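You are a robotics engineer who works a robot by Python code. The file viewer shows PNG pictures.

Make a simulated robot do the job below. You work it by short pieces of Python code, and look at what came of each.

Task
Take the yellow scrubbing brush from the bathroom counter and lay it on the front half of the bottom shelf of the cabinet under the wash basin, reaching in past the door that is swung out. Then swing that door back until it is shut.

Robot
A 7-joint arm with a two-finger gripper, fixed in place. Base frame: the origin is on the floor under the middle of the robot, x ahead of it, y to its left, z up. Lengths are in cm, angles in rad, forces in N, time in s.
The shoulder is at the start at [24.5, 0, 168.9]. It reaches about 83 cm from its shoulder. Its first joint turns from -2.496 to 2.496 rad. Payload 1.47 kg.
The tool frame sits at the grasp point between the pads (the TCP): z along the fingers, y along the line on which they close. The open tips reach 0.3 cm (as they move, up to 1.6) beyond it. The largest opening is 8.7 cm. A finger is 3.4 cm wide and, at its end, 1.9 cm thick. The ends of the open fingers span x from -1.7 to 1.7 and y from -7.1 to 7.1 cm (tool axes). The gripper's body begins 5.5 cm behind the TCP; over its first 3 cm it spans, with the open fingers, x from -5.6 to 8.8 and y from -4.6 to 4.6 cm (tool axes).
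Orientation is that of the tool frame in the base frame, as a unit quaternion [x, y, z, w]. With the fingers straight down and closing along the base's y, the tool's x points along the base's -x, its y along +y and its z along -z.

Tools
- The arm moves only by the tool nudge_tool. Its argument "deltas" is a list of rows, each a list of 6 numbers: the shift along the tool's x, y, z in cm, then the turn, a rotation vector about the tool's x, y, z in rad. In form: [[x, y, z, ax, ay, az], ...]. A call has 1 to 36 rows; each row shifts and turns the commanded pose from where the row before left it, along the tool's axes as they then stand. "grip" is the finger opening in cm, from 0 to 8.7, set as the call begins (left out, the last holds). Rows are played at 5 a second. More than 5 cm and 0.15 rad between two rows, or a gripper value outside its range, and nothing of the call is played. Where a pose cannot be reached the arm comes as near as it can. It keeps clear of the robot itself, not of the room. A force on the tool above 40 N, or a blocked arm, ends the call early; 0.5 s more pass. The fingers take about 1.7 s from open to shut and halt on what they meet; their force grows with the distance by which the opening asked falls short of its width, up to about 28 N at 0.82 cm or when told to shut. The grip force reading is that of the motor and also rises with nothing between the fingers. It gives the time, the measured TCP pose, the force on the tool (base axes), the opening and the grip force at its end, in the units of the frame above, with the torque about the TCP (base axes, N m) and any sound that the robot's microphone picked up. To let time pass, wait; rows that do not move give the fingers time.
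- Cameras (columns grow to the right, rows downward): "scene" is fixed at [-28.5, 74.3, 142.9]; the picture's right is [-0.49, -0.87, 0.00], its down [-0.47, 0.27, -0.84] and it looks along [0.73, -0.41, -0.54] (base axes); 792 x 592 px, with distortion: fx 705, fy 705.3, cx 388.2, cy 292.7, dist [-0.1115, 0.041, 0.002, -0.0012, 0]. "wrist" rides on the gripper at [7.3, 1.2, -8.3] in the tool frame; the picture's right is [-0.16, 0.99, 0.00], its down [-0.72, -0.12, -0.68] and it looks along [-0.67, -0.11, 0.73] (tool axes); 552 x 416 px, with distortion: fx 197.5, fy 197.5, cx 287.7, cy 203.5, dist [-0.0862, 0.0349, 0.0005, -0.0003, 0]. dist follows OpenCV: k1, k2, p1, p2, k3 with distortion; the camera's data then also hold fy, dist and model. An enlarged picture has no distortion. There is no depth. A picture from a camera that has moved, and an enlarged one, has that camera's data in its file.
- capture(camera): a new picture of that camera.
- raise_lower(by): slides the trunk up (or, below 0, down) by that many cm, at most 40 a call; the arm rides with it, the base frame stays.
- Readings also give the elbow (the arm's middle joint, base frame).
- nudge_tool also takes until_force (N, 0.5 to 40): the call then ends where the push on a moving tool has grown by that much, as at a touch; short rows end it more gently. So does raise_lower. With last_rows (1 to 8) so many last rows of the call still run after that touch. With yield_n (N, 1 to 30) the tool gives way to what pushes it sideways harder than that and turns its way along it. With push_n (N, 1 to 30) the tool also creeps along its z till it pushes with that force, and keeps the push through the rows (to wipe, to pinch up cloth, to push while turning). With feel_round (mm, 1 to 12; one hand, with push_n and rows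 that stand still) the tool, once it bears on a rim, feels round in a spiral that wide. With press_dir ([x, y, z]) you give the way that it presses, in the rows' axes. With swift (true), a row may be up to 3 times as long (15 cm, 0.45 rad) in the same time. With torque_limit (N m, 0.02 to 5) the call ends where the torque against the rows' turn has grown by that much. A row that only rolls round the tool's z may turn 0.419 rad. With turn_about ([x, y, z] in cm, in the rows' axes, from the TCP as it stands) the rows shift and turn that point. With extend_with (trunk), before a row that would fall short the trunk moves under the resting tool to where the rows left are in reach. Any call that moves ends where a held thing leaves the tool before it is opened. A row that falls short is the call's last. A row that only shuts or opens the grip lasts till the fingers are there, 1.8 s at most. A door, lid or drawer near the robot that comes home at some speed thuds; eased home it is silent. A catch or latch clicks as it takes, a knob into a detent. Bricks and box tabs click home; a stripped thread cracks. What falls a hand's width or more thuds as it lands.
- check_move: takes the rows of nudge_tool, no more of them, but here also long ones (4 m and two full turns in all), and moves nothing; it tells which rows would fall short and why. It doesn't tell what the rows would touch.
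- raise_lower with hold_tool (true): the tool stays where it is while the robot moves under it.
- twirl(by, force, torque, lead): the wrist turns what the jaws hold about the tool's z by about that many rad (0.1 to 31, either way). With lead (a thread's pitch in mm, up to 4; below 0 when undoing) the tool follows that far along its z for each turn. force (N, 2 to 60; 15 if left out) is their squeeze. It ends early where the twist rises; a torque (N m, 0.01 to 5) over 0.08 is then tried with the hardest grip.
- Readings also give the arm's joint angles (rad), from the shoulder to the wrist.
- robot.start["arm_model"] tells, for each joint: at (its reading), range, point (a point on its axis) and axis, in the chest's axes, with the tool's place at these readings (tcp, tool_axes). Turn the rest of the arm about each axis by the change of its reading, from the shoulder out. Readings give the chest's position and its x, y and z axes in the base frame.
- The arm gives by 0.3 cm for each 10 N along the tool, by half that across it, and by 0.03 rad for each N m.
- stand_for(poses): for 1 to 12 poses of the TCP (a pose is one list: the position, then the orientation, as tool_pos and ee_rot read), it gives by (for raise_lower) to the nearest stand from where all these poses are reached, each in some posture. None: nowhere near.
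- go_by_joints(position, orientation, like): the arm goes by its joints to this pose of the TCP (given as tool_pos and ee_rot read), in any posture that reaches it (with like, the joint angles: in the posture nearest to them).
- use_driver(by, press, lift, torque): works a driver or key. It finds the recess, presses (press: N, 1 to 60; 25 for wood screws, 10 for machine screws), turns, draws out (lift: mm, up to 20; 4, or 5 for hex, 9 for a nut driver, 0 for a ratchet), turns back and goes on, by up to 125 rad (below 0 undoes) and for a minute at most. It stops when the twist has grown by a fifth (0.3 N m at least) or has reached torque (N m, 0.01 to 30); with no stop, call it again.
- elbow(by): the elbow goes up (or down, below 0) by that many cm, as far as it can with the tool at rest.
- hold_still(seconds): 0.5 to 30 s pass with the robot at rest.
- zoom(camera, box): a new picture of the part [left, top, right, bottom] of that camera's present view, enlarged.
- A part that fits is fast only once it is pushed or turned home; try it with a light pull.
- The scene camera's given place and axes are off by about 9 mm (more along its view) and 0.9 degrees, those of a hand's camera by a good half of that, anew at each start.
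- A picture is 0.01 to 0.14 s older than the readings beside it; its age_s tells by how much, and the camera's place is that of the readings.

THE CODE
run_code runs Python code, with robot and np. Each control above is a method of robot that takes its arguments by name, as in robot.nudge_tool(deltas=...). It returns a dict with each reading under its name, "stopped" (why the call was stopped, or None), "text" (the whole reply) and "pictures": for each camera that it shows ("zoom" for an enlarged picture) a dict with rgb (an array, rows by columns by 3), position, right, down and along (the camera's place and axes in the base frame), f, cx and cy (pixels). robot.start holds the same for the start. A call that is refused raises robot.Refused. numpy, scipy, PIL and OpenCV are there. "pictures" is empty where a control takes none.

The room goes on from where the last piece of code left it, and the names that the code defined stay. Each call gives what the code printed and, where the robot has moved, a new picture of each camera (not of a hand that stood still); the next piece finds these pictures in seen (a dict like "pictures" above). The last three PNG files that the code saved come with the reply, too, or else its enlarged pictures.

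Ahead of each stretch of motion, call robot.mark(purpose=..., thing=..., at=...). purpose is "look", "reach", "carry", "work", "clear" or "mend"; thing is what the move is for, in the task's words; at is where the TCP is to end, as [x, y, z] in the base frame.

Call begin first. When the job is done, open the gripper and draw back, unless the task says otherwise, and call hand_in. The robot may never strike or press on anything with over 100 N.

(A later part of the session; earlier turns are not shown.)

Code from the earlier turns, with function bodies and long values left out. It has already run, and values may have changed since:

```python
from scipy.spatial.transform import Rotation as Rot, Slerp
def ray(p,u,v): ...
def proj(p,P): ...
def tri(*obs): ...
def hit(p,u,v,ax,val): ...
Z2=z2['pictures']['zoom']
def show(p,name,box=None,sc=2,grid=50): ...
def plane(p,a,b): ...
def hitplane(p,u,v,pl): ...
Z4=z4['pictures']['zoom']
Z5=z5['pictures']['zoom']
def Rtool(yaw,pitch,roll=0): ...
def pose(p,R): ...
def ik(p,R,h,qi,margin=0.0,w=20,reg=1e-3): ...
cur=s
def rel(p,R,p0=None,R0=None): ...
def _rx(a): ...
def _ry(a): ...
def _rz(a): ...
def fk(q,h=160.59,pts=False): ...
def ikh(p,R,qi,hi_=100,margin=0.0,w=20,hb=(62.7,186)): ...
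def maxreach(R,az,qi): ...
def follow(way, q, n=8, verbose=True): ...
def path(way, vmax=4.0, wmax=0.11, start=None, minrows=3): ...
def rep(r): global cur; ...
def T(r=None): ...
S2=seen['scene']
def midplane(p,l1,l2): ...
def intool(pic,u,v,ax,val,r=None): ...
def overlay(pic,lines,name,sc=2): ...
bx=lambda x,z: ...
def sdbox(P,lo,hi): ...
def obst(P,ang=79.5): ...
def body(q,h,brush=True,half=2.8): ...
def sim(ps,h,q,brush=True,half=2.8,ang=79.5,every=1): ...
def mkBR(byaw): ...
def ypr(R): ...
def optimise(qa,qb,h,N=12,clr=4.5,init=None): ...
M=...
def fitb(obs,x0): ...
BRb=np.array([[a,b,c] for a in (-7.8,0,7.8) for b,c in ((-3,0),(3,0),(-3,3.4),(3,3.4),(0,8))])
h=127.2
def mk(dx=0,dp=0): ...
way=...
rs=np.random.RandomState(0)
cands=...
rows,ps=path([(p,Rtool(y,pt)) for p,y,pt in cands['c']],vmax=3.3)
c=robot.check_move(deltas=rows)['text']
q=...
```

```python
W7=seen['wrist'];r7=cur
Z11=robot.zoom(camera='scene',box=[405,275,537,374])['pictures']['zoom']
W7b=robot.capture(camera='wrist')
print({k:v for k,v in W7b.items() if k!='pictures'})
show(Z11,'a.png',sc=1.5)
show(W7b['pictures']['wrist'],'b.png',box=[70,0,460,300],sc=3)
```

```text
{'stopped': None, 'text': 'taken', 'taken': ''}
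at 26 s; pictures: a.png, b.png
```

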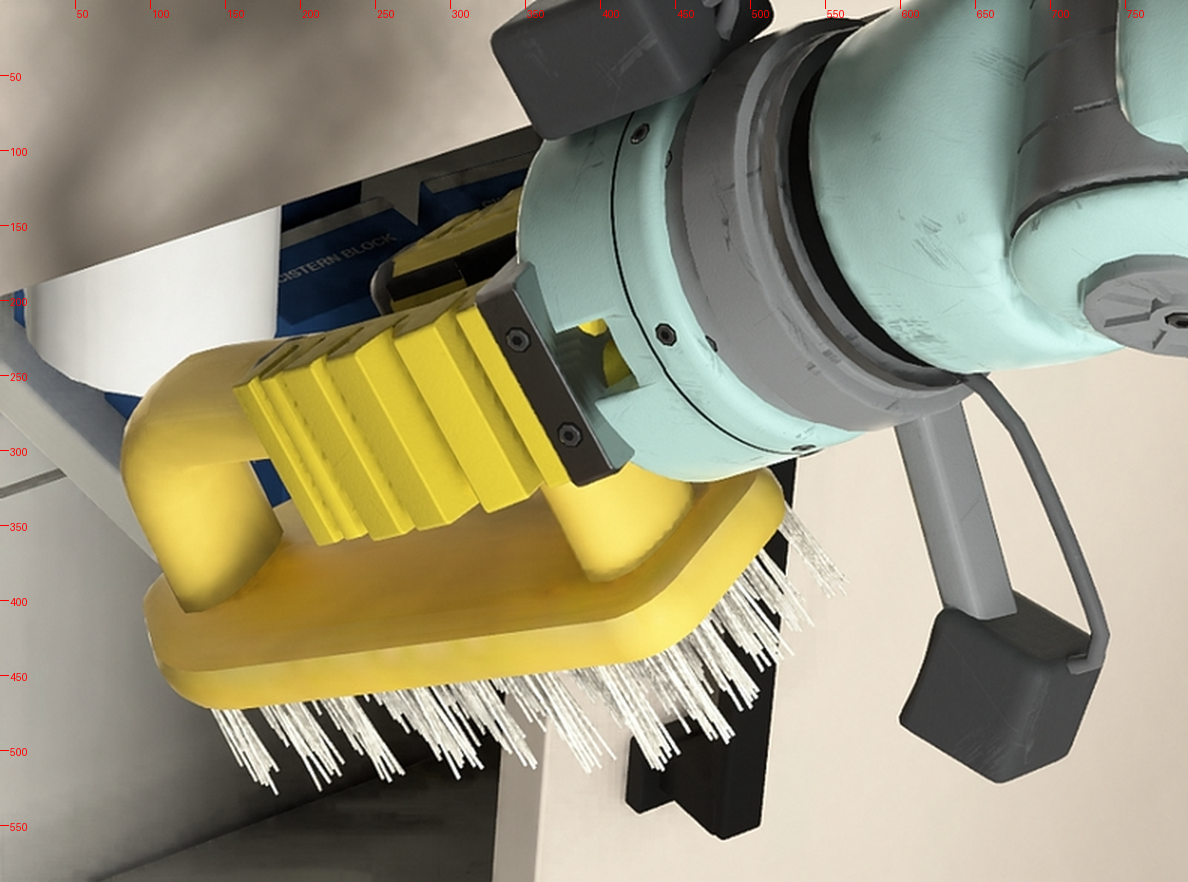

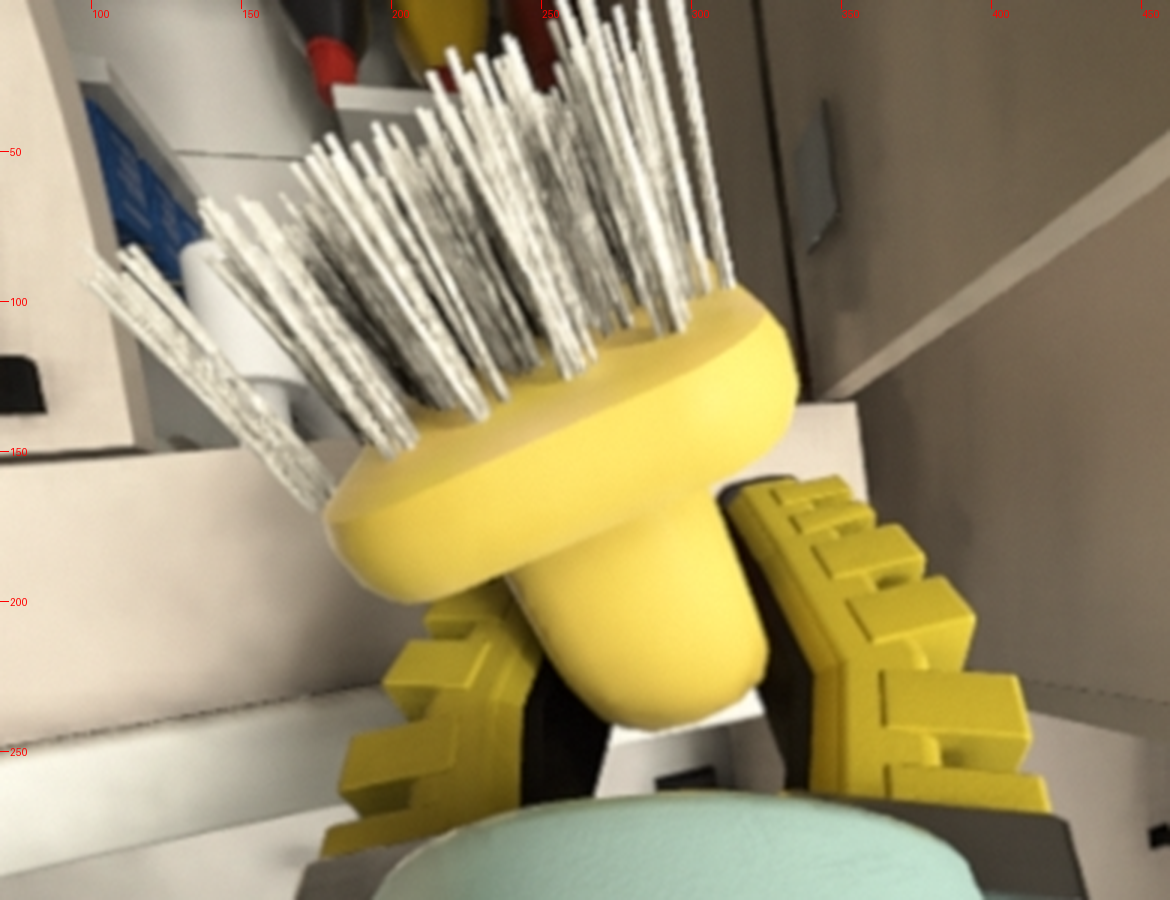

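```python
xb=fitb([(Z11,'A',556,394),(Z11,'B',478,492),(Z11,'F',442,510),(Z11,'E',176,522),(Z11,'C',437,367),(W7,'A',107,86)],[48,19,71,15,25,-20])
p,R=T();Rb=Rot.from_euler('ZYX',xb[3:],degrees=True)
BR=R.inv().apply(xb[:3]+Rb.apply(BRb)-p)
Rtb=R.inv()*Rb;ptb=R.inv().apply(xb[:3]-p)
print('brush if tool at pitch 64',(Rtool(0,64)*Rtb).as_euler('ZYX',degrees=True).round(1),'TCP in brush',Rb.inv().apply(p-xb[:3]).round(2))
for hh in np.linspace(127,70,5):
    P,rad=body(q,hh);D={k:round(float((v-rad).min()),1) for k,v in obst(P).items()};print(round(hh),sorted(D.items(),key=lambda x:x[1])[:3])
print('door top',hit(W7,336,133,2,70),hit(W7,350,133,2,70),hit(W7,520,0,2,70),hit(W7,545,0,2,70),'rdoor corner',tri((W7,114,148),(Z2,446,49)),'apron',tri((W7,355,134),(Z2,187,130)))
```

```text
[ 46.6  17.7  70.2  14.2  31.7 -15.5] 0.09
brush if tool at pitch 64 [ -7.3  19.8 -14. ] TCP in brush [-3.29 -0.33  7.42]
127 [('apron', 5.9), ('basin', 7.0), ('door', 8.9)]
113 [('door', 7.2), ('handle', 9.2), ('apron', 12.8)]
98 [('door', 7.2), ('handle', 9.2), ('side', 14.1)]
84 [('door', 7.2), ('handle', 10.9), ('side', 14.1)]
70 [('door', 7.2), ('floor', 8.6), ('shelf', 8.7)]
door top [62.94 33.12 70.  ] [63.21 35.8  70.  ] [42.48 30.87 70.  ] [42.46 32.39 70.  ] rdoor corner (array([62.5 ,  4.57, 70.25]), [0.05, 0.05]) apron (array([62.51, 36.13, 70.45]), [0.08, 0.08])
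at 26 s; pictures: none, as the robot has not moved
```

```python
print('upper shelf L',tri((W7,181,36),(Z4,288,397)),'R',tri((W7,105,26),(Z4,531,307)),'trap',tri((W7,141,84),(Z4,478,170)))
r=rep(robot.raise_lower(by=-40))
```

```text
upper shelf L (array([86.91, 10.47, 38.22]), [0.37, 0.37]) R (array([87.52, -4.01, 37.71]), [0.21, 0.21]) trap (array([82.72,  2.25, 51.62]), [0.61, 0.61])
{'stopped': None, 't': 31.7, 'tool_pos': [46.98, 19.46, 38.02], 'ee_rot': [-0.171, 0.882, 0.085, 0.431], 'force': [-0.4, 0.0, -0.7], 'wrist_torque': [0.03, 0.04, -0.01], 'opening': 1.36, 'grip_force': 29.9, 'joint angles': [-0.901, -0.138, -0.166, 0.468, -0.855, -0.218, 0.721], 'elbow': [20.25, 2.48, 54.12], 'chest position': [-0.04, 0.02, 87.0]}
{'trunk travel left (down, up)': [-24.4, 99.6]}
at 32 s; pictures: scene, wrist
```

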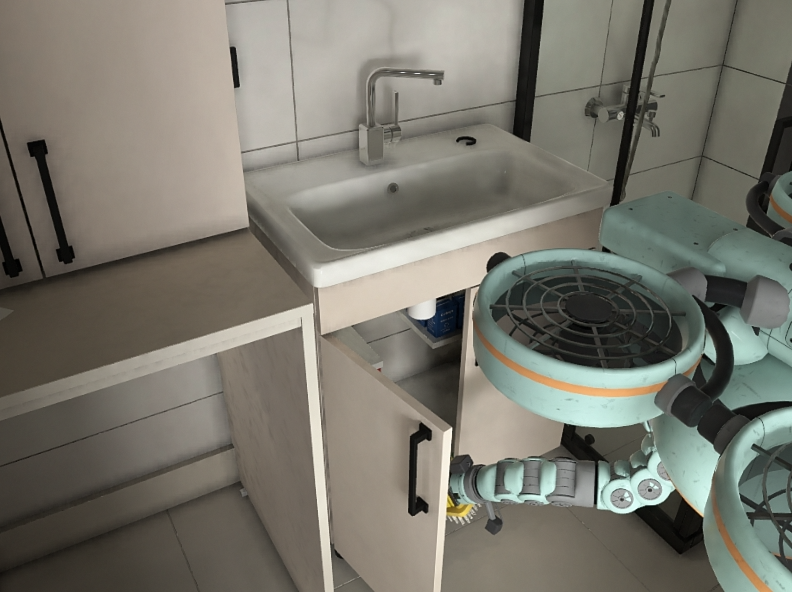

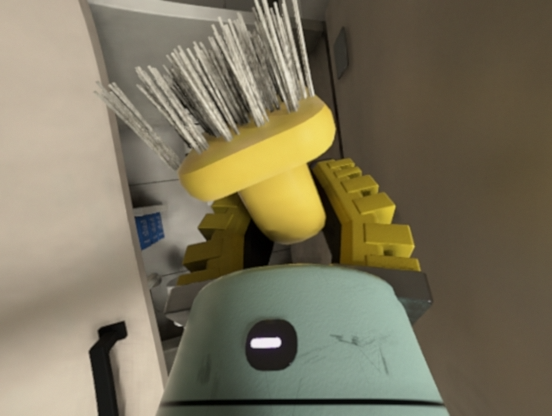

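```python
S8=seen['scene'];W8=seen['wrist'];r8=cur
S2s=dict(S2);S2s['position']=S2['position']-[0,0,109.28-87.1]
X,e=tri((S8,590,307),(S2s,627,98));print('hub',X,e)
z=X[2]
P=np.array([hit(S8,*q_,2,z) for q_ in [(478,292),(510,259),(575,248),(650,267),(704,322),(670,362),(600,369),(515,340)]])
Am=np.c_[2*P[:,:2],np.ones(len(P))];c=np.linalg.lstsq(Am,(P[:,:2]**2).sum(1),rcond=None)[0];print(z,c[:2].round(1),np.sqrt(c[2]+c[0]**2+c[1]**2).round(1))
print('knob',hit(S8,497,262,1,X[1]),hit(S8,490,257,1,X[1]),'rear knob',hit(S8,680,400,1,X[1]))
print('shelf edge',hit(W8,200,3,0,64.7),hit(W8,322,29,0,64.7), 'corner',tri((W8,324,29),(Z5,410,70)))
Z12=robot.zoom(camera='scene',box=[400,220,720,460])['pictures']['zoom']
show(W8,'b.png',box=[70,0,460,300],sc=3)
show(Z12,'a.png',sc=1.3)
```

```text
hub [ 13.47  26.44 102.1 ] [0.0, 0.0]
102.1 [14.3 25.7] 11.5
knob [29.2  26.44 99.43] [30.63 26.44 99.41] rear knob [ 0.5  26.44 99.24]
shelf edge [64.7  16.06 11.34] [64.7  34.04 12.81] corner (array([64.41, 33.99, 13.04]), [0.2, 0.2])
at 32 s; pictures: b.png, a.png
```

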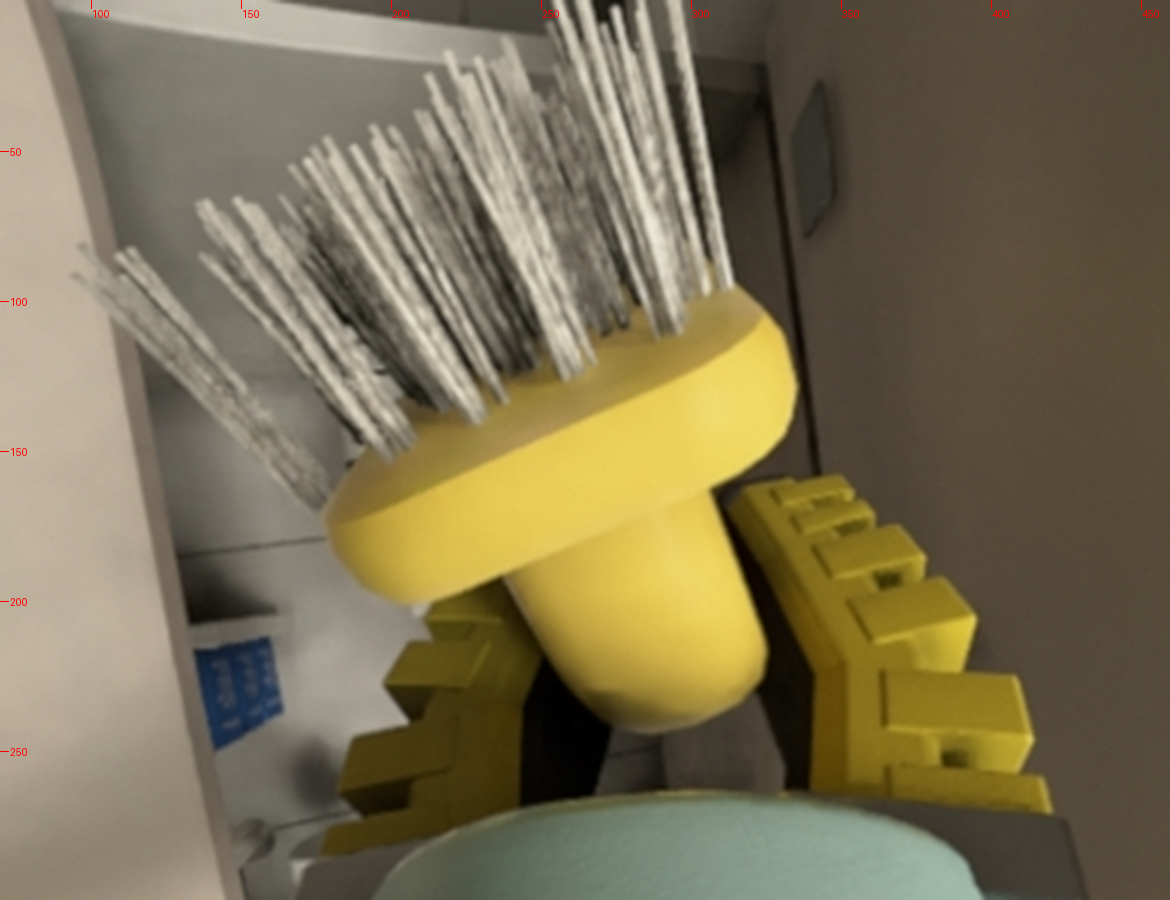

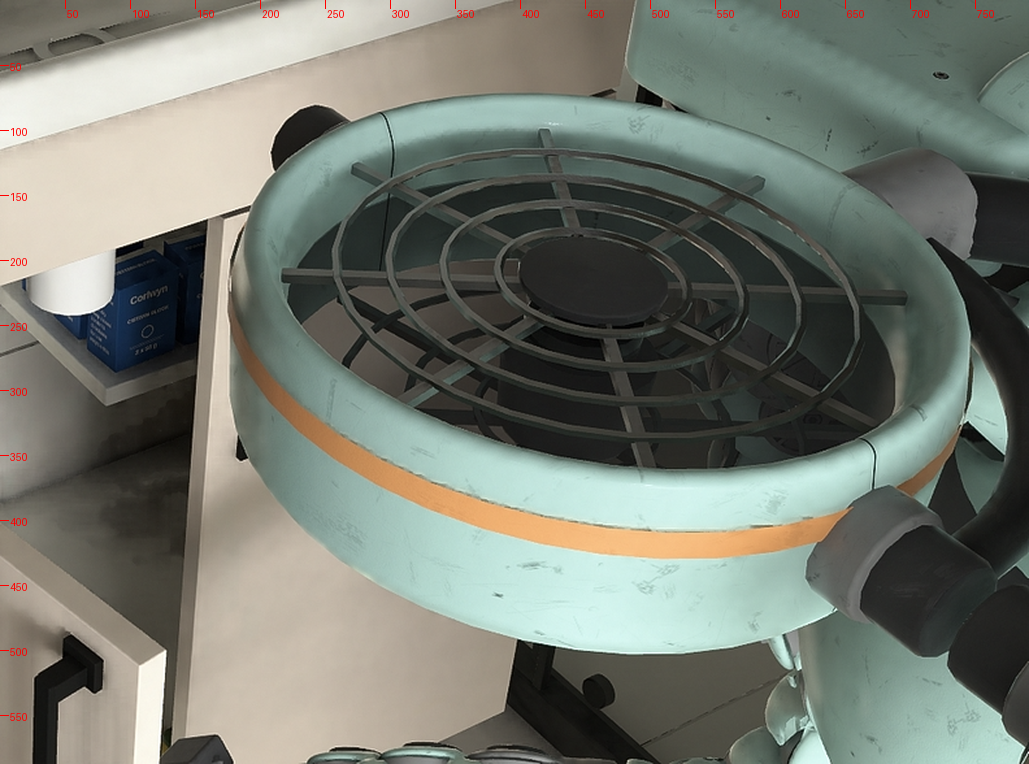

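```python
def toolfor(c,byaw,bp,br):
    Rt=Rot.from_euler('ZYX',[byaw,bp,br],degrees=True)*Rtb.inv()
    return np.array(c,float)-Rt.apply(ptb),Rt
for bp,br in ((0,0),(4,-1),(7,-2)):
    pt,Rt=toolfor([74.8,18,12.9+7*np.sin(np.radians(bp))],12,bp,br)
    print('--',bp,pt.round(1),ypr(Rt.as_matrix()),'cam',(pt+Rt.apply([8.2,1.2,-9.4])).round(1))
    for hh in (63,65,67,69):
        qq,e,er=ik(pt,Rt,hh,np.array([-.4,.05,0,.3,-.3,0,.3]),reg=0.1)
        P,rad=body(qq,hh,False);D={k:round(float((v-rad).min()),1) for k,v in obst(P).items()};print(hh,qq.round(2),round(e,2),sorted(D.items(),key=lambda x:x[1])[:3])
pt,Rt=toolfor([74.8,18,13.3],12,3,-1)
drop=87.1-64.0
way=[([58,18.3,pt[2]+drop-2.3],Slerp([0,1],Rot.concatenate([T()[1],Rt]))(0.35)),(pt+[0,0,drop],Rt)]
rows,ps=path(way,vmax=3,wmax=.08)
print(len(rows),robot.check_move(deltas=rows)['text'])
q=sim(ps,87.1,np.array(cur['joint angles']))
print('brush x range',(pt+Rt.apply(BR))[:,0].min(),(pt+Rt.apply(BR))[:,0].max())
```

```text
-- 0 [71.6 17.  20.3] (20, 85, 11) cam [61.3 16.2 13.3]
63 [-0.26  0.11 -0.04  0.17 -0.14  0.15  0.24] 0.0 [('shelf', 1.1), ('rdoor', 3.8), ('floor', 11.0)]
65 [-0.28  0.14 -0.03  0.11 -0.07  0.21  0.21] 0.0 [('shelf', 1.1), ('rdoor', 3.8), ('floor', 11.0)]
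67 [-0.34  0.22 -0.   -0.04 -0.01  0.33  0.2 ] 0.1 [('shelf', 1.2), ('rdoor', 3.8), ('floor', 11.1)]
69 [-0.34  0.22  0.   -0.05 -0.    0.32  0.2 ] 1.11 [('shelf', 2.4), ('rdoor', 3.8), ('floor', 12.4)]
-- 4 [72.1 17.2 21. ] (20, 81, 11) cam [61.4 16.2 14.7]
63 [-0.27  0.1  -0.04  0.22 -0.2   0.08  0.3 ] 0.0 [('shelf', 1.6), ('rdoor', 3.9), ('bottles', 11.5)]
65 [-0.26  0.12 -0.04  0.17 -0.13  0.13  0.23] 0.0 [('shelf', 1.6), ('rdoor', 3.9), ('bottles', 11.5)]
67 [-0.29  0.16 -0.02  0.09 -0.06  0.19  0.19] 0.0 [('shelf', 1.6), ('rdoor', 3.9), ('bottles', 11.5)]
69 [-0.35  0.23 -0.   -0.05 -0.    0.3   0.19] 0.27 [('shelf', 2.0), ('rdoor', 3.9), ('bottles', 11.7)]
-- 7 [72.5 17.4 21.5] (20, 78, 10) cam [61.4 16.3 15.8]
63 [-0.3   0.09 -0.02  0.25 -0.23  0.03  0.36] 0.0 [('shelf', 2.2), ('rdoor', 4.1), ('bottles', 11.2)]
65 [-0.26  0.11 -0.04  0.2  -0.19  0.08  0.27] 0.0 [('shelf', 2.2), ('rdoor', 4.1), ('bottles', 11.2)]
67 [-0.27  0.14 -0.04  0.14 -0.1   0.13  0.2 ] 0.0 [('shelf', 2.2), ('rdoor', 4.1), ('bottles', 11.2)]
69 [-0.32  0.19 -0.01  0.05 -0.02  0.21  0.18] 0.01 [('shelf', 2.2), ('rdoor', 4.1), ('bottles', 11.2)]
11 every row is in reach
0 [47.  19.5 38. ] [-0.9  -0.14 -0.17  0.47 -0.87 -0.21  0.74] 0.0 [('door', 7.2), ('handle', 10.2), ('side', 14.3)]
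1 [47.8 19.4 38.3] [-0.88 -0.14 -0.15  0.47 -0.83 -0.21  0.72] 0.0 [('door', 7.5), ('handle', 10.4), ('side', 13.9)]
2 [49.7 19.2 39.1] [-0.84 -0.13 -0.11  0.47 -0.74 -0.21  0.69] 0.0 [('door', 8.1), ('handle', 10.9), ('side', 13.1)]
3 [52.4 18.9 40.1] [-0.77 -0.12 -0.06  0.46 -0.64 -0.2   0.68] 0.0 [('door', 8.9), ('handle', 11.8), ('rdoor', 12.2)]
4 [55.1 18.6 40.9] [-0.71 -0.1  -0.02  0.45 -0.57 -0.19  0.68] 0.0 [('door', 9.6), ('side', 11.2), ('rdoor', 11.9)]
5 [57.8 18.3 41.6] [-0.66 -0.08  0.01  0.43 -0.53 -0.16  0.7 ] 0.0 [('rdoor', 10.0), ('door', 10.4), ('side', 11.1)]
6 [60.6 18.1 42.3] [-0.6  -0.05  0.03  0.4  -0.52 -0.13  0.73] 0.0 [('rdoor', 8.4), ('rhandle', 9.8), ('side', 11.1)]
7 [63.4 17.8 42.8] [-0.53 -0.02  0.03  0.37 -0.56 -0.08  0.76] 0.0 [('rdoor', 7.4), ('rhandle', 8.2), ('side', 11.2)]
8 [66.3 17.6 43.3] [-0.4   0.01 -0.01  0.32 -0.62 -0.02  0.74] 0.0 [('rdoor', 6.4), ('rhandle', 7.1), ('bottles', 9.2)]
9 [69.1 17.4 43.7] [-0.21  0.05 -0.09  0.26 -0.62  0.05  0.58] 0.01 [('rdoor', 4.9), ('bottles', 6.0), ('rhandle', 6.2)]
10 [71.1 17.3 43.9] [-0.08  0.09 -0.13  0.21 -0.53  0.1   0.42] 0.01 [('bottles', 3.8), ('rdoor', 4.1), ('rhandle', 5.4)]
11 [72.  17.2 44. ] [-0.04  0.11 -0.14  0.18 -0.48  0.13  0.35] 0.0 [('bottles', 2.8), ('rdoor', 3.9), ('rhandle', 5.1)]
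brush x range 66.55458438861474 83.20710578653033
at 32 s; pictures: scene, wrist
```

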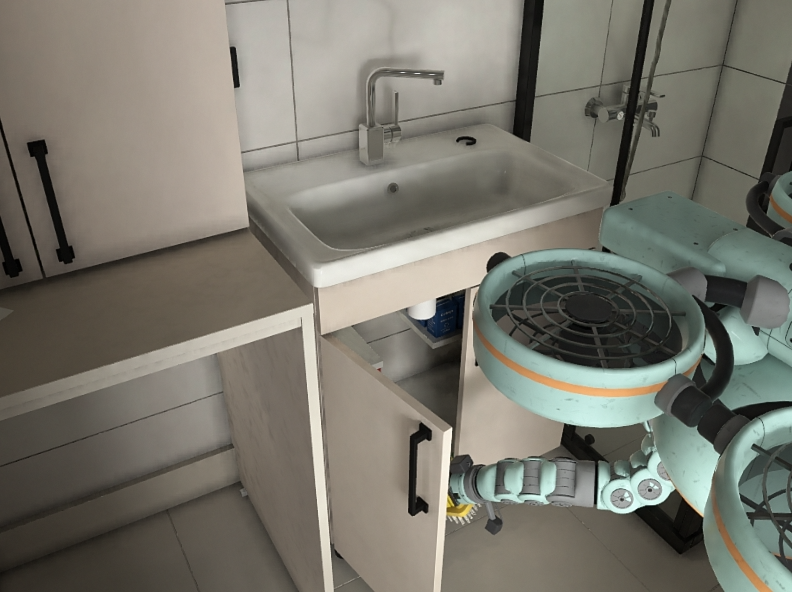

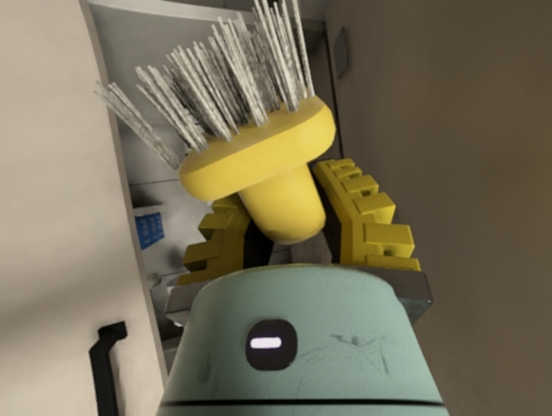

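```python
pt,Rt=toolfor([74.8,19,13.4],12,4,-1)
rows,ps=path([([62.5,18,45.3],Rt)],vmax=3,wmax=.075)
c=robot.check_move(deltas=rows)['text'];print(len(rows),c)
q=sim(ps,87.1,np.array(cur['joint angles']),every=2)
robot.mark(purpose='carry',thing='yellow scrubbing brush',at=[float(x) for x in pt.round(1)])
if c.startswith('every row'):
    r=rep(robot.nudge_tool(deltas=rows))
    q=np.array(r['joint angles'])
    for hh in np.linspace(r['chest position'][2],65,4):
        P,rad=body(q,hh);D={k:round(float((v-rad).min()),1) for k,v in obst(P).items()};print(round(hh),sorted(D.items(),key=lambda x:x[1])[:3])
```

```text
10 every row is in reach
0 [47.  19.5 38. ] [-0.9  -0.14 -0.17  0.47 -0.87 -0.21  0.74] 0.0 [('door', 7.2), ('handle', 10.2), ('side', 14.3)]
2 [48.9 19.3 38.9] [-0.84 -0.13 -0.14  0.46 -0.86 -0.19  0.77] 0.0 [('door', 7.8), ('handle', 10.8), ('side', 13.3)]
4 [52.8 18.9 40.8] [-0.71 -0.12 -0.1   0.44 -0.88 -0.14  0.86] 0.0 [('door', 8.9), ('side', 11.2), ('handle', 12.0)]
6 [56.7 18.5 42.6] [-0.54 -0.09 -0.1   0.41 -0.98 -0.07  0.95] 0.0 [('door', 10.0), ('side', 10.4), ('rdoor', 11.1)]
8 [60.6 18.2 44.4] [-0.27 -0.06 -0.16  0.37 -1.05  0.03  0.86] 0.0 [('rdoor', 8.7), ('rhandle', 10.3), ('side', 10.5)]
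10 [62.5 18.  45.3] [-0.14 -0.05 -0.2   0.34 -1.03  0.07  0.78] 0.0 [('rdoor', 7.9), ('rhandle', 9.3), ('side', 10.6)]
{'stopped': None, 't': 34.1, 'tool_pos': [62.59, 18.07, 45.25], 'ee_rot': [-0.063, 0.757, 0.175, 0.626], 'force': [-0.9, -0.4, -1.7], 'wrist_torque': [0.01, 0.04, 0.01], 'opening': 1.36, 'grip_force': 30.3, 'joint angles': [-0.159, -0.045, -0.19, 0.342, -0.984, 0.068, 0.747], 'elbow': [28.17, 7.47, 53.12], 'chest position': [-0.05, 0.01, 87.0]}
{"joints allow a turn about the tool's z of": [4.014, -4.014], 'trunk travel left (down, up)': [-24.4, 99.6]}
87 [('rdoor', 8.0), ('rhandle', 9.4), ('side', 10.4)]
80 [('rdoor', 8.0), ('side', 10.4), ('door', 11.4)]
72 [('rdoor', 8.0), ('shelf', 9.9), ('side', 10.4)]
65 [('shelf', 2.5), ('rdoor', 8.0), ('side', 10.4)]
at 34 s; pictures: scene, wrist
```

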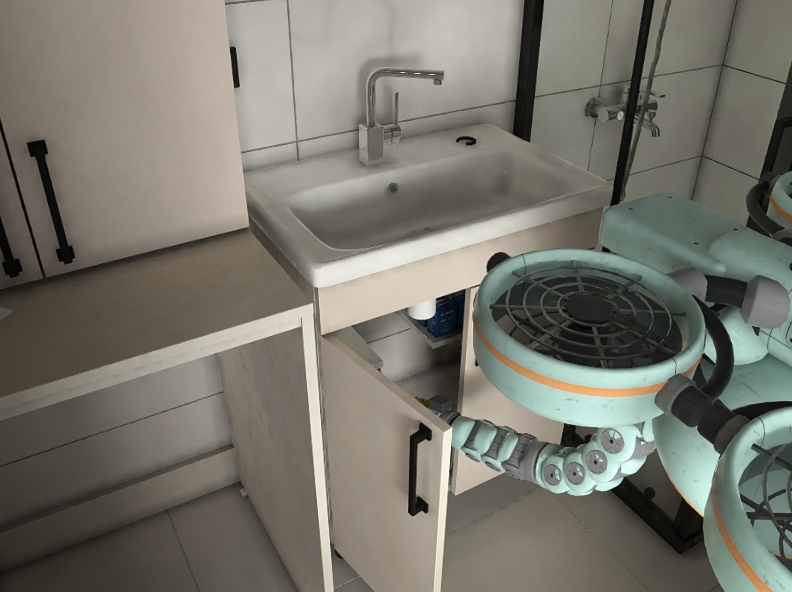

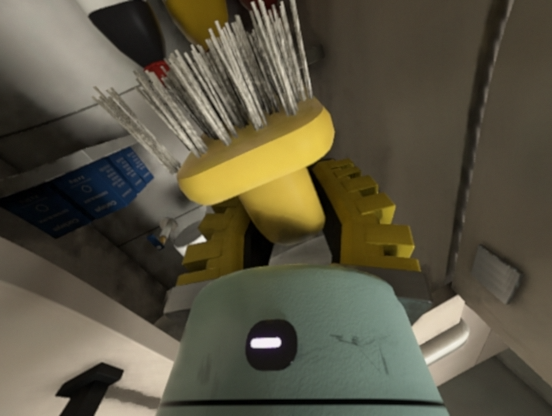

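```python
W9=seen['wrist'];r9=cur
r=rep(robot.raise_lower(by=-21.7))
```

```text
{'stopped': None, 't': 37.2, 'tool_pos': [62.42, 18.27, 23.54], 'ee_rot': [-0.062, 0.757, 0.174, 0.627], 'force': [0.2, 0.9, -1.8], 'wrist_torque': [-0.03, 0.03, 0.01], 'opening': 1.36, 'grip_force': 30.3, 'joint angles': [-0.15, -0.047, -0.197, 0.344, -1.056, 0.068, 0.803], 'elbow': [27.87, 7.65, 31.55], 'chest position': [-0.17, -0.03, 65.15]}
{'trunk travel left (down, up)': [-2.7, 121.3]}
at 37 s; pictures: scene, wrist
```

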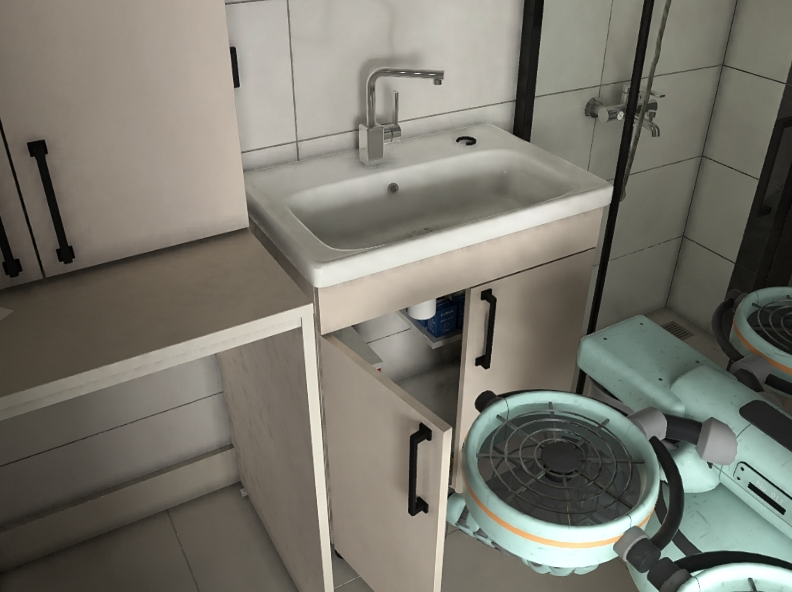

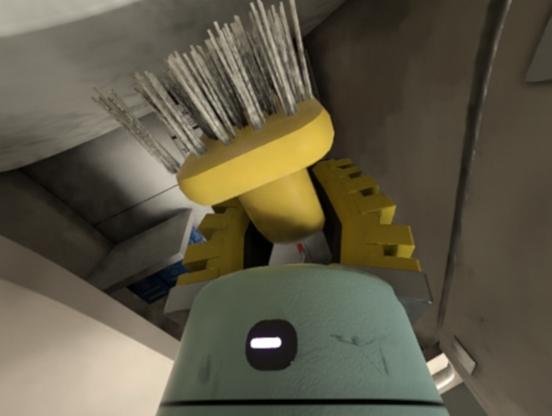

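```python
W10=seen['wrist'];r10=cur
print('black bottle neck',tri((W9,153,63),(W7,179,13)))
A=plane(W10,(10,36),(130,3));B=plane(W8,(110,9),(200,20));C=plane(Z5,(90,133),(410,70))
for y in (8,14):
    print(np.linalg.solve(np.array([A[1],B[1],[0,1,0]]),[A[0]@A[1],B[0]@B[1],y]).round(2),np.linalg.solve(np.array([A[1],C[1],[0,1,0]]),[A[0]@A[1],C[0]@C[1],y]).round(2))
L=[[[64.7,0,12.9],[64.7,34,12.9],[104.7,34,12.9],[104.7,-26,12.9]],[[84.7,0,12.9],[84.7,34,12.9]]]
overlay(W10,L,'a.png');overlay(W9,L+[[[88,20,12.9],[88,20,25]]],'b.png')
rows,ps=path([(pt+[0,0,1.3],Rt)],vmax=2.5)
print(pt,robot.check_move(deltas=rows)['text'])
q=sim(ps+[(pt,Rt),(pt-[0,0,1.2],Rt)],65.3,np.array(cur['joint angles']))
```

```text
black bottle neck (array([89.32, 10.5 , 31.47]), [0.0, 0.0])
[65.23  8.   13.29] [64.8   8.   13.45]
[65.06 14.   13.26] [64.71 14.   13.39]
[72.13681628 18.22775166 21.03155981] every row is in reach
0 [62.4 18.3 23.5] [-0.14 -0.05 -0.2   0.34 -1.06  0.07  0.79] 0.0 [('shelf', 2.8), ('rdoor', 8.1), ('side', 10.3)]
1 [63.1 18.3 23.4] [-0.12 -0.04 -0.2   0.33 -1.05  0.07  0.79] 0.0 [('shelf', 2.7), ('rdoor', 8.0), ('side', 10.3)]
2 [64.8 18.3 23.2] [-0.08 -0.02 -0.2   0.31 -1.04  0.08  0.76] 0.0 [('shelf', 2.5), ('rdoor', 7.7), ('bottles', 10.0)]
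3 [67.3 18.2 22.9] [ 0.01  0.02 -0.21  0.27 -1.01  0.09  0.69] 0.0 [('shelf', 2.2), ('rdoor', 6.8), ('bottles', 7.6)]
4 [69.7 18.2 22.6] [ 0.11  0.05 -0.23  0.22 -0.92  0.11  0.56] 0.01 [('shelf', 1.9), ('bottles', 5.2), ('rdoor', 5.6)]
5 [71.4 18.2 22.4] [ 0.18  0.08 -0.25  0.17 -0.81  0.13  0.41] 0.01 [('shelf', 1.7), ('bottles', 3.5), ('rdoor', 5.0)]
6 [72.1 18.2 22.3] [ 0.2   0.1  -0.25  0.15 -0.74  0.13  0.34] 0.0 [('shelf', 1.6), ('bottles', 2.7), ('rdoor', 4.9)]
7 [72.1 18.2 21. ] [ 0.2   0.12 -0.23  0.11 -0.56  0.17  0.19] 0.01 [('shelf', 0.3), ('bottles', 2.7), ('rdoor', 4.9)]
8 [72.1 18.2 19.8] [ 0.12  0.16 -0.2   0.06 -0.37  0.2   0.1 ] 0.01 [('shelf', -0.9), ('bottles', 2.8), ('rdoor', 4.9)]
at 37 s; pictures: scene, wrist, a.png, b.png
```

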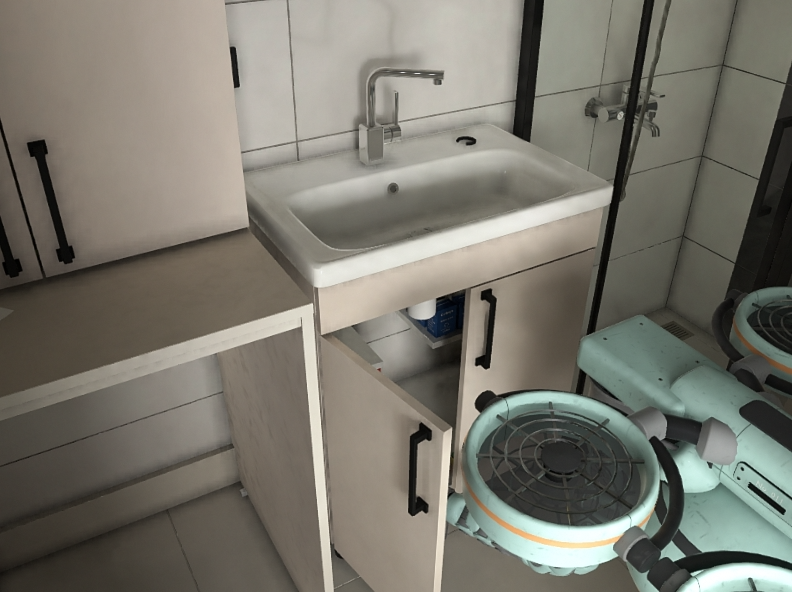

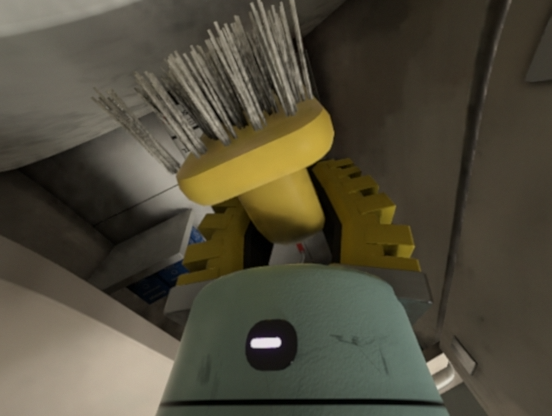

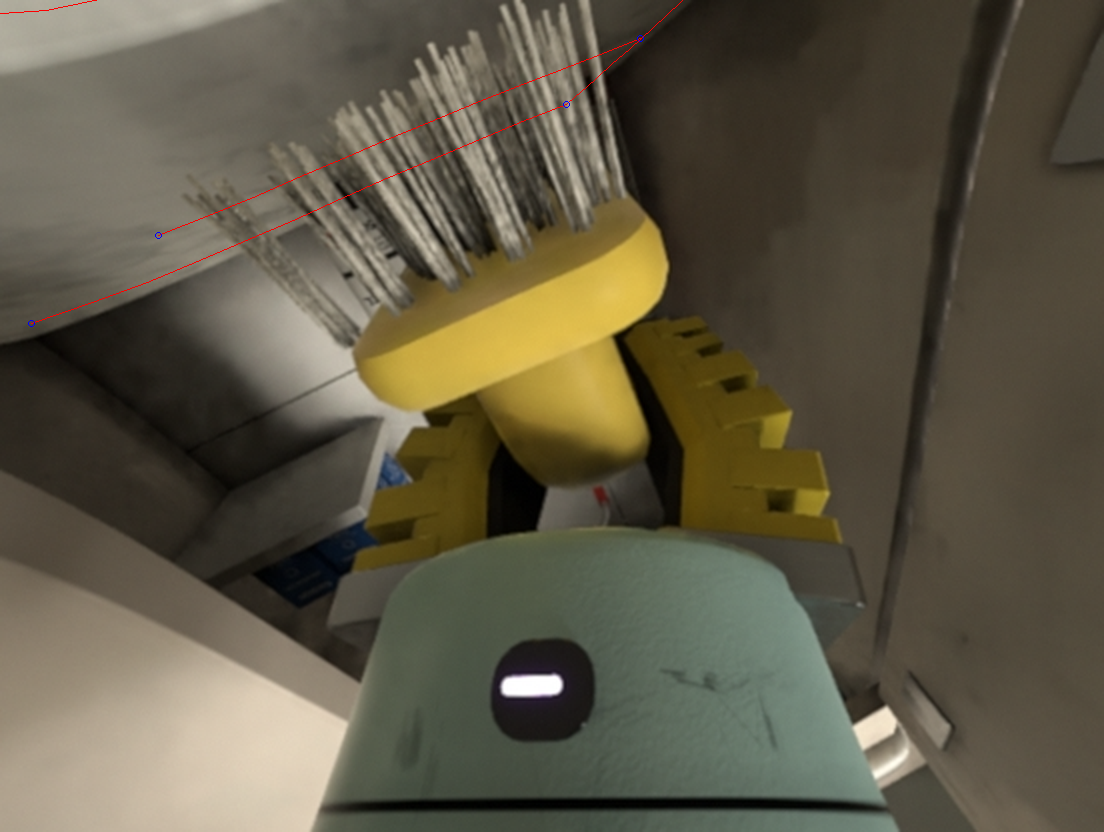

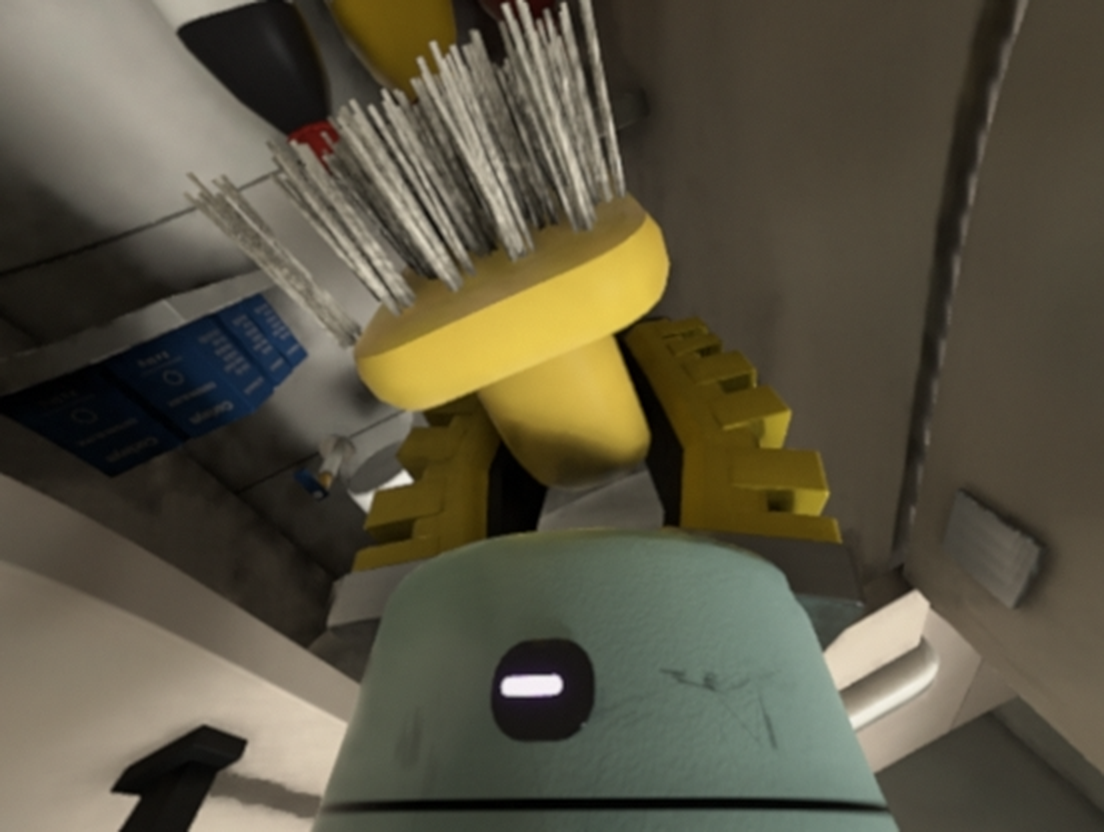

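```python
P1=np.array([72.2,18.2,22.8])
rows,ps=path([(P1,Rt)],vmax=2.5)
r=rep(robot.nudge_tool(deltas=rows))
W11=r['pictures']['wrist']
if r['stopped'] is None:
    p,R=T()
    d=R.inv().apply([0,0,-0.3])
    rows=[[float(x) for x in d]+[0,0,0]]*9
    c=robot.check_move(deltas=rows)['text'];print(c)
    if c.startswith('every'):
        r=rep(robot.nudge_tool(deltas=rows,until_force=3.0))
```

```text
{'stopped': None, 't': 38.9, 'tool_pos': [72.21, 17.99, 22.88], 'ee_rot': [-0.059, 0.756, 0.172, 0.629], 'force': [0.3, 0.3, -1.4], 'wrist_torque': [-0.01, 0.08, 0.01], 'opening': 1.36, 'grip_force': 30.0, 'joint angles': [0.257, 0.091, -0.276, 0.161, -0.883, 0.127, 0.421], 'elbow': [38.9, 7.35, 33.46], 'chest position': [-0.13, -0.02, 65.18]}
{"joints allow a turn about the tool's z of": [2.618, -3.316], 'trunk travel left (down, up)': [-2.7, 121.3]}
Traceback (most recent call last):
  File "code38", line 5, in <module>
    W11=r['pictures']['wrist']
        ~~~~~~~~~~~~~^^^^^^^^^
KeyError: 'wrist'
at 39 s; pictures: scene, wrist
```

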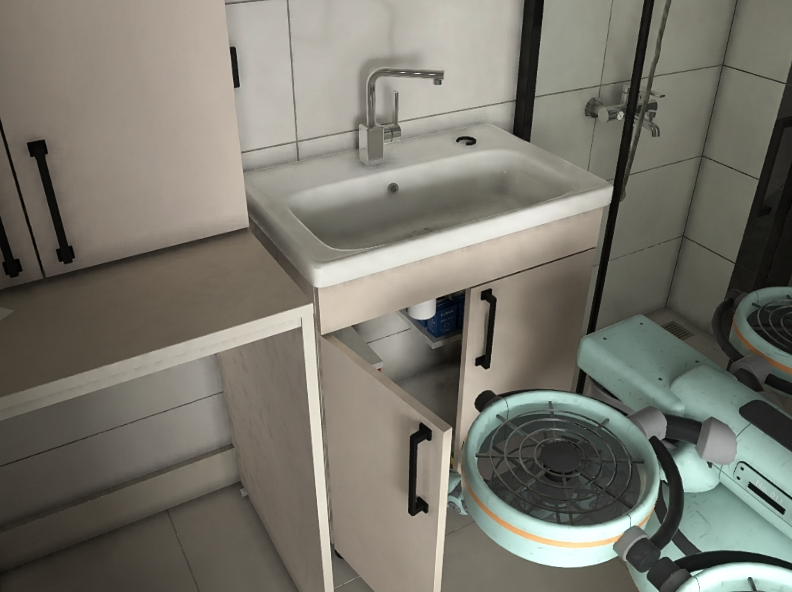

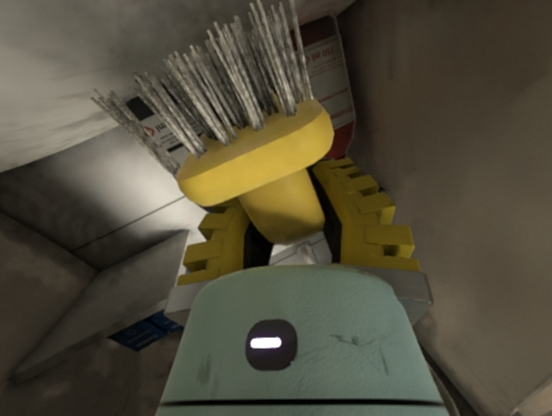

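```python
W11=seen['wrist'];r11=cur
p,R=T()
d=R.inv().apply([0,0,-0.3])
rows=[[float(x) for x in d]+[0,0,0]]*9
c=robot.check_move(deltas=rows)['text'];print(c)
if c.startswith('every'):
    r=rep(robot.nudge_tool(deltas=rows,until_force=3.0))
```

```text
every row is in reach
{'stopped': "stopped in row 9: the force on the tool changed by as much as was asked; the commanded pose now lies on the row's line, as far along as the tool got", 't': 41.2, 'tool_pos': [72.23, 18.09, 20.7], 'ee_rot': [-0.056, 0.755, 0.173, 0.63], 'force': [-0.7, -0.1, 0.9], 'wrist_torque': [0.03, -0.09, -0.05], 'opening': 1.44, 'grip_force': 29.8, 'joint angles': [0.36, 0.136, -0.284, 0.058, -0.595, 0.194, 0.098], 'elbow': [41.16, 5.98, 33.58], 'chest position': [-0.18, 0.01, 65.17]}
{"joints allow a turn about the tool's z of": [3.142, -3.142], 'trunk travel left (down, up)': [-2.7, 121.3], 'stopped in row 9': "the force on the tool changed by as much as was asked; the commanded pose now lies on the row's line, as far along as the tool got"}
at 41 s; pictures: scene, wrist
```

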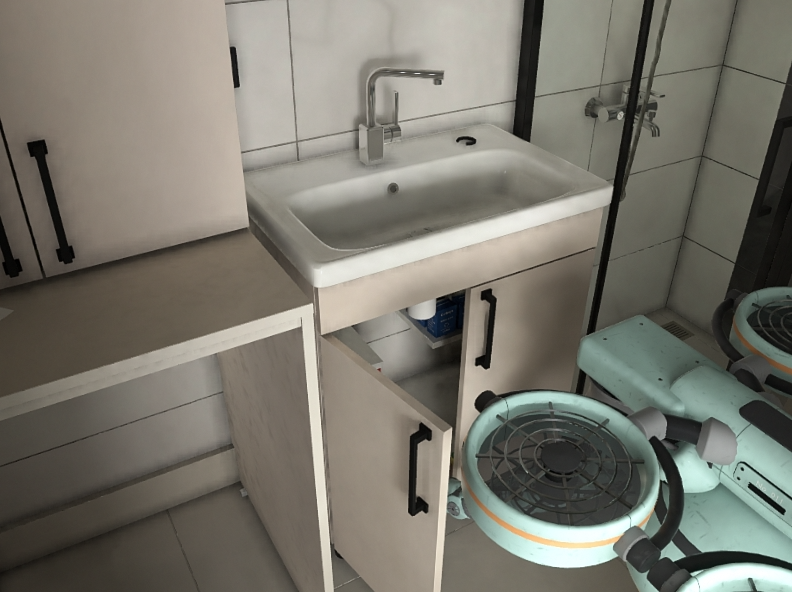

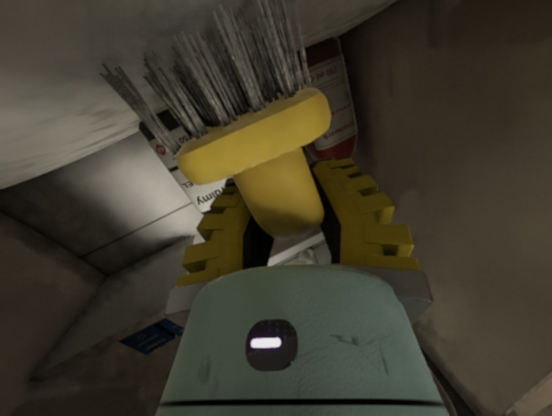

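```python
W12=seen['wrist'];r12=cur
p,R=T()
for k,uv in (('A',(107,67)),('B',(280,-8)),('C',(272,160))):
    dist=np.linalg.norm(ptb+Rtb.apply(M[k])-[7.3,1.2,-8.3]);o,d=ray(W12,*uv);print(k,(o+d*dist).round(2))
print(W12['position'])
show(W12,'a.png',box=[70,0,460,300],sc=3)
```

```text
A [68.78 15.1  13.67]
B [67.71 19.19 13.88]
C [68.45 17.75 17.29]
[62.5  17.26 15.3 ]
at 41 s; pictures: a.png
```

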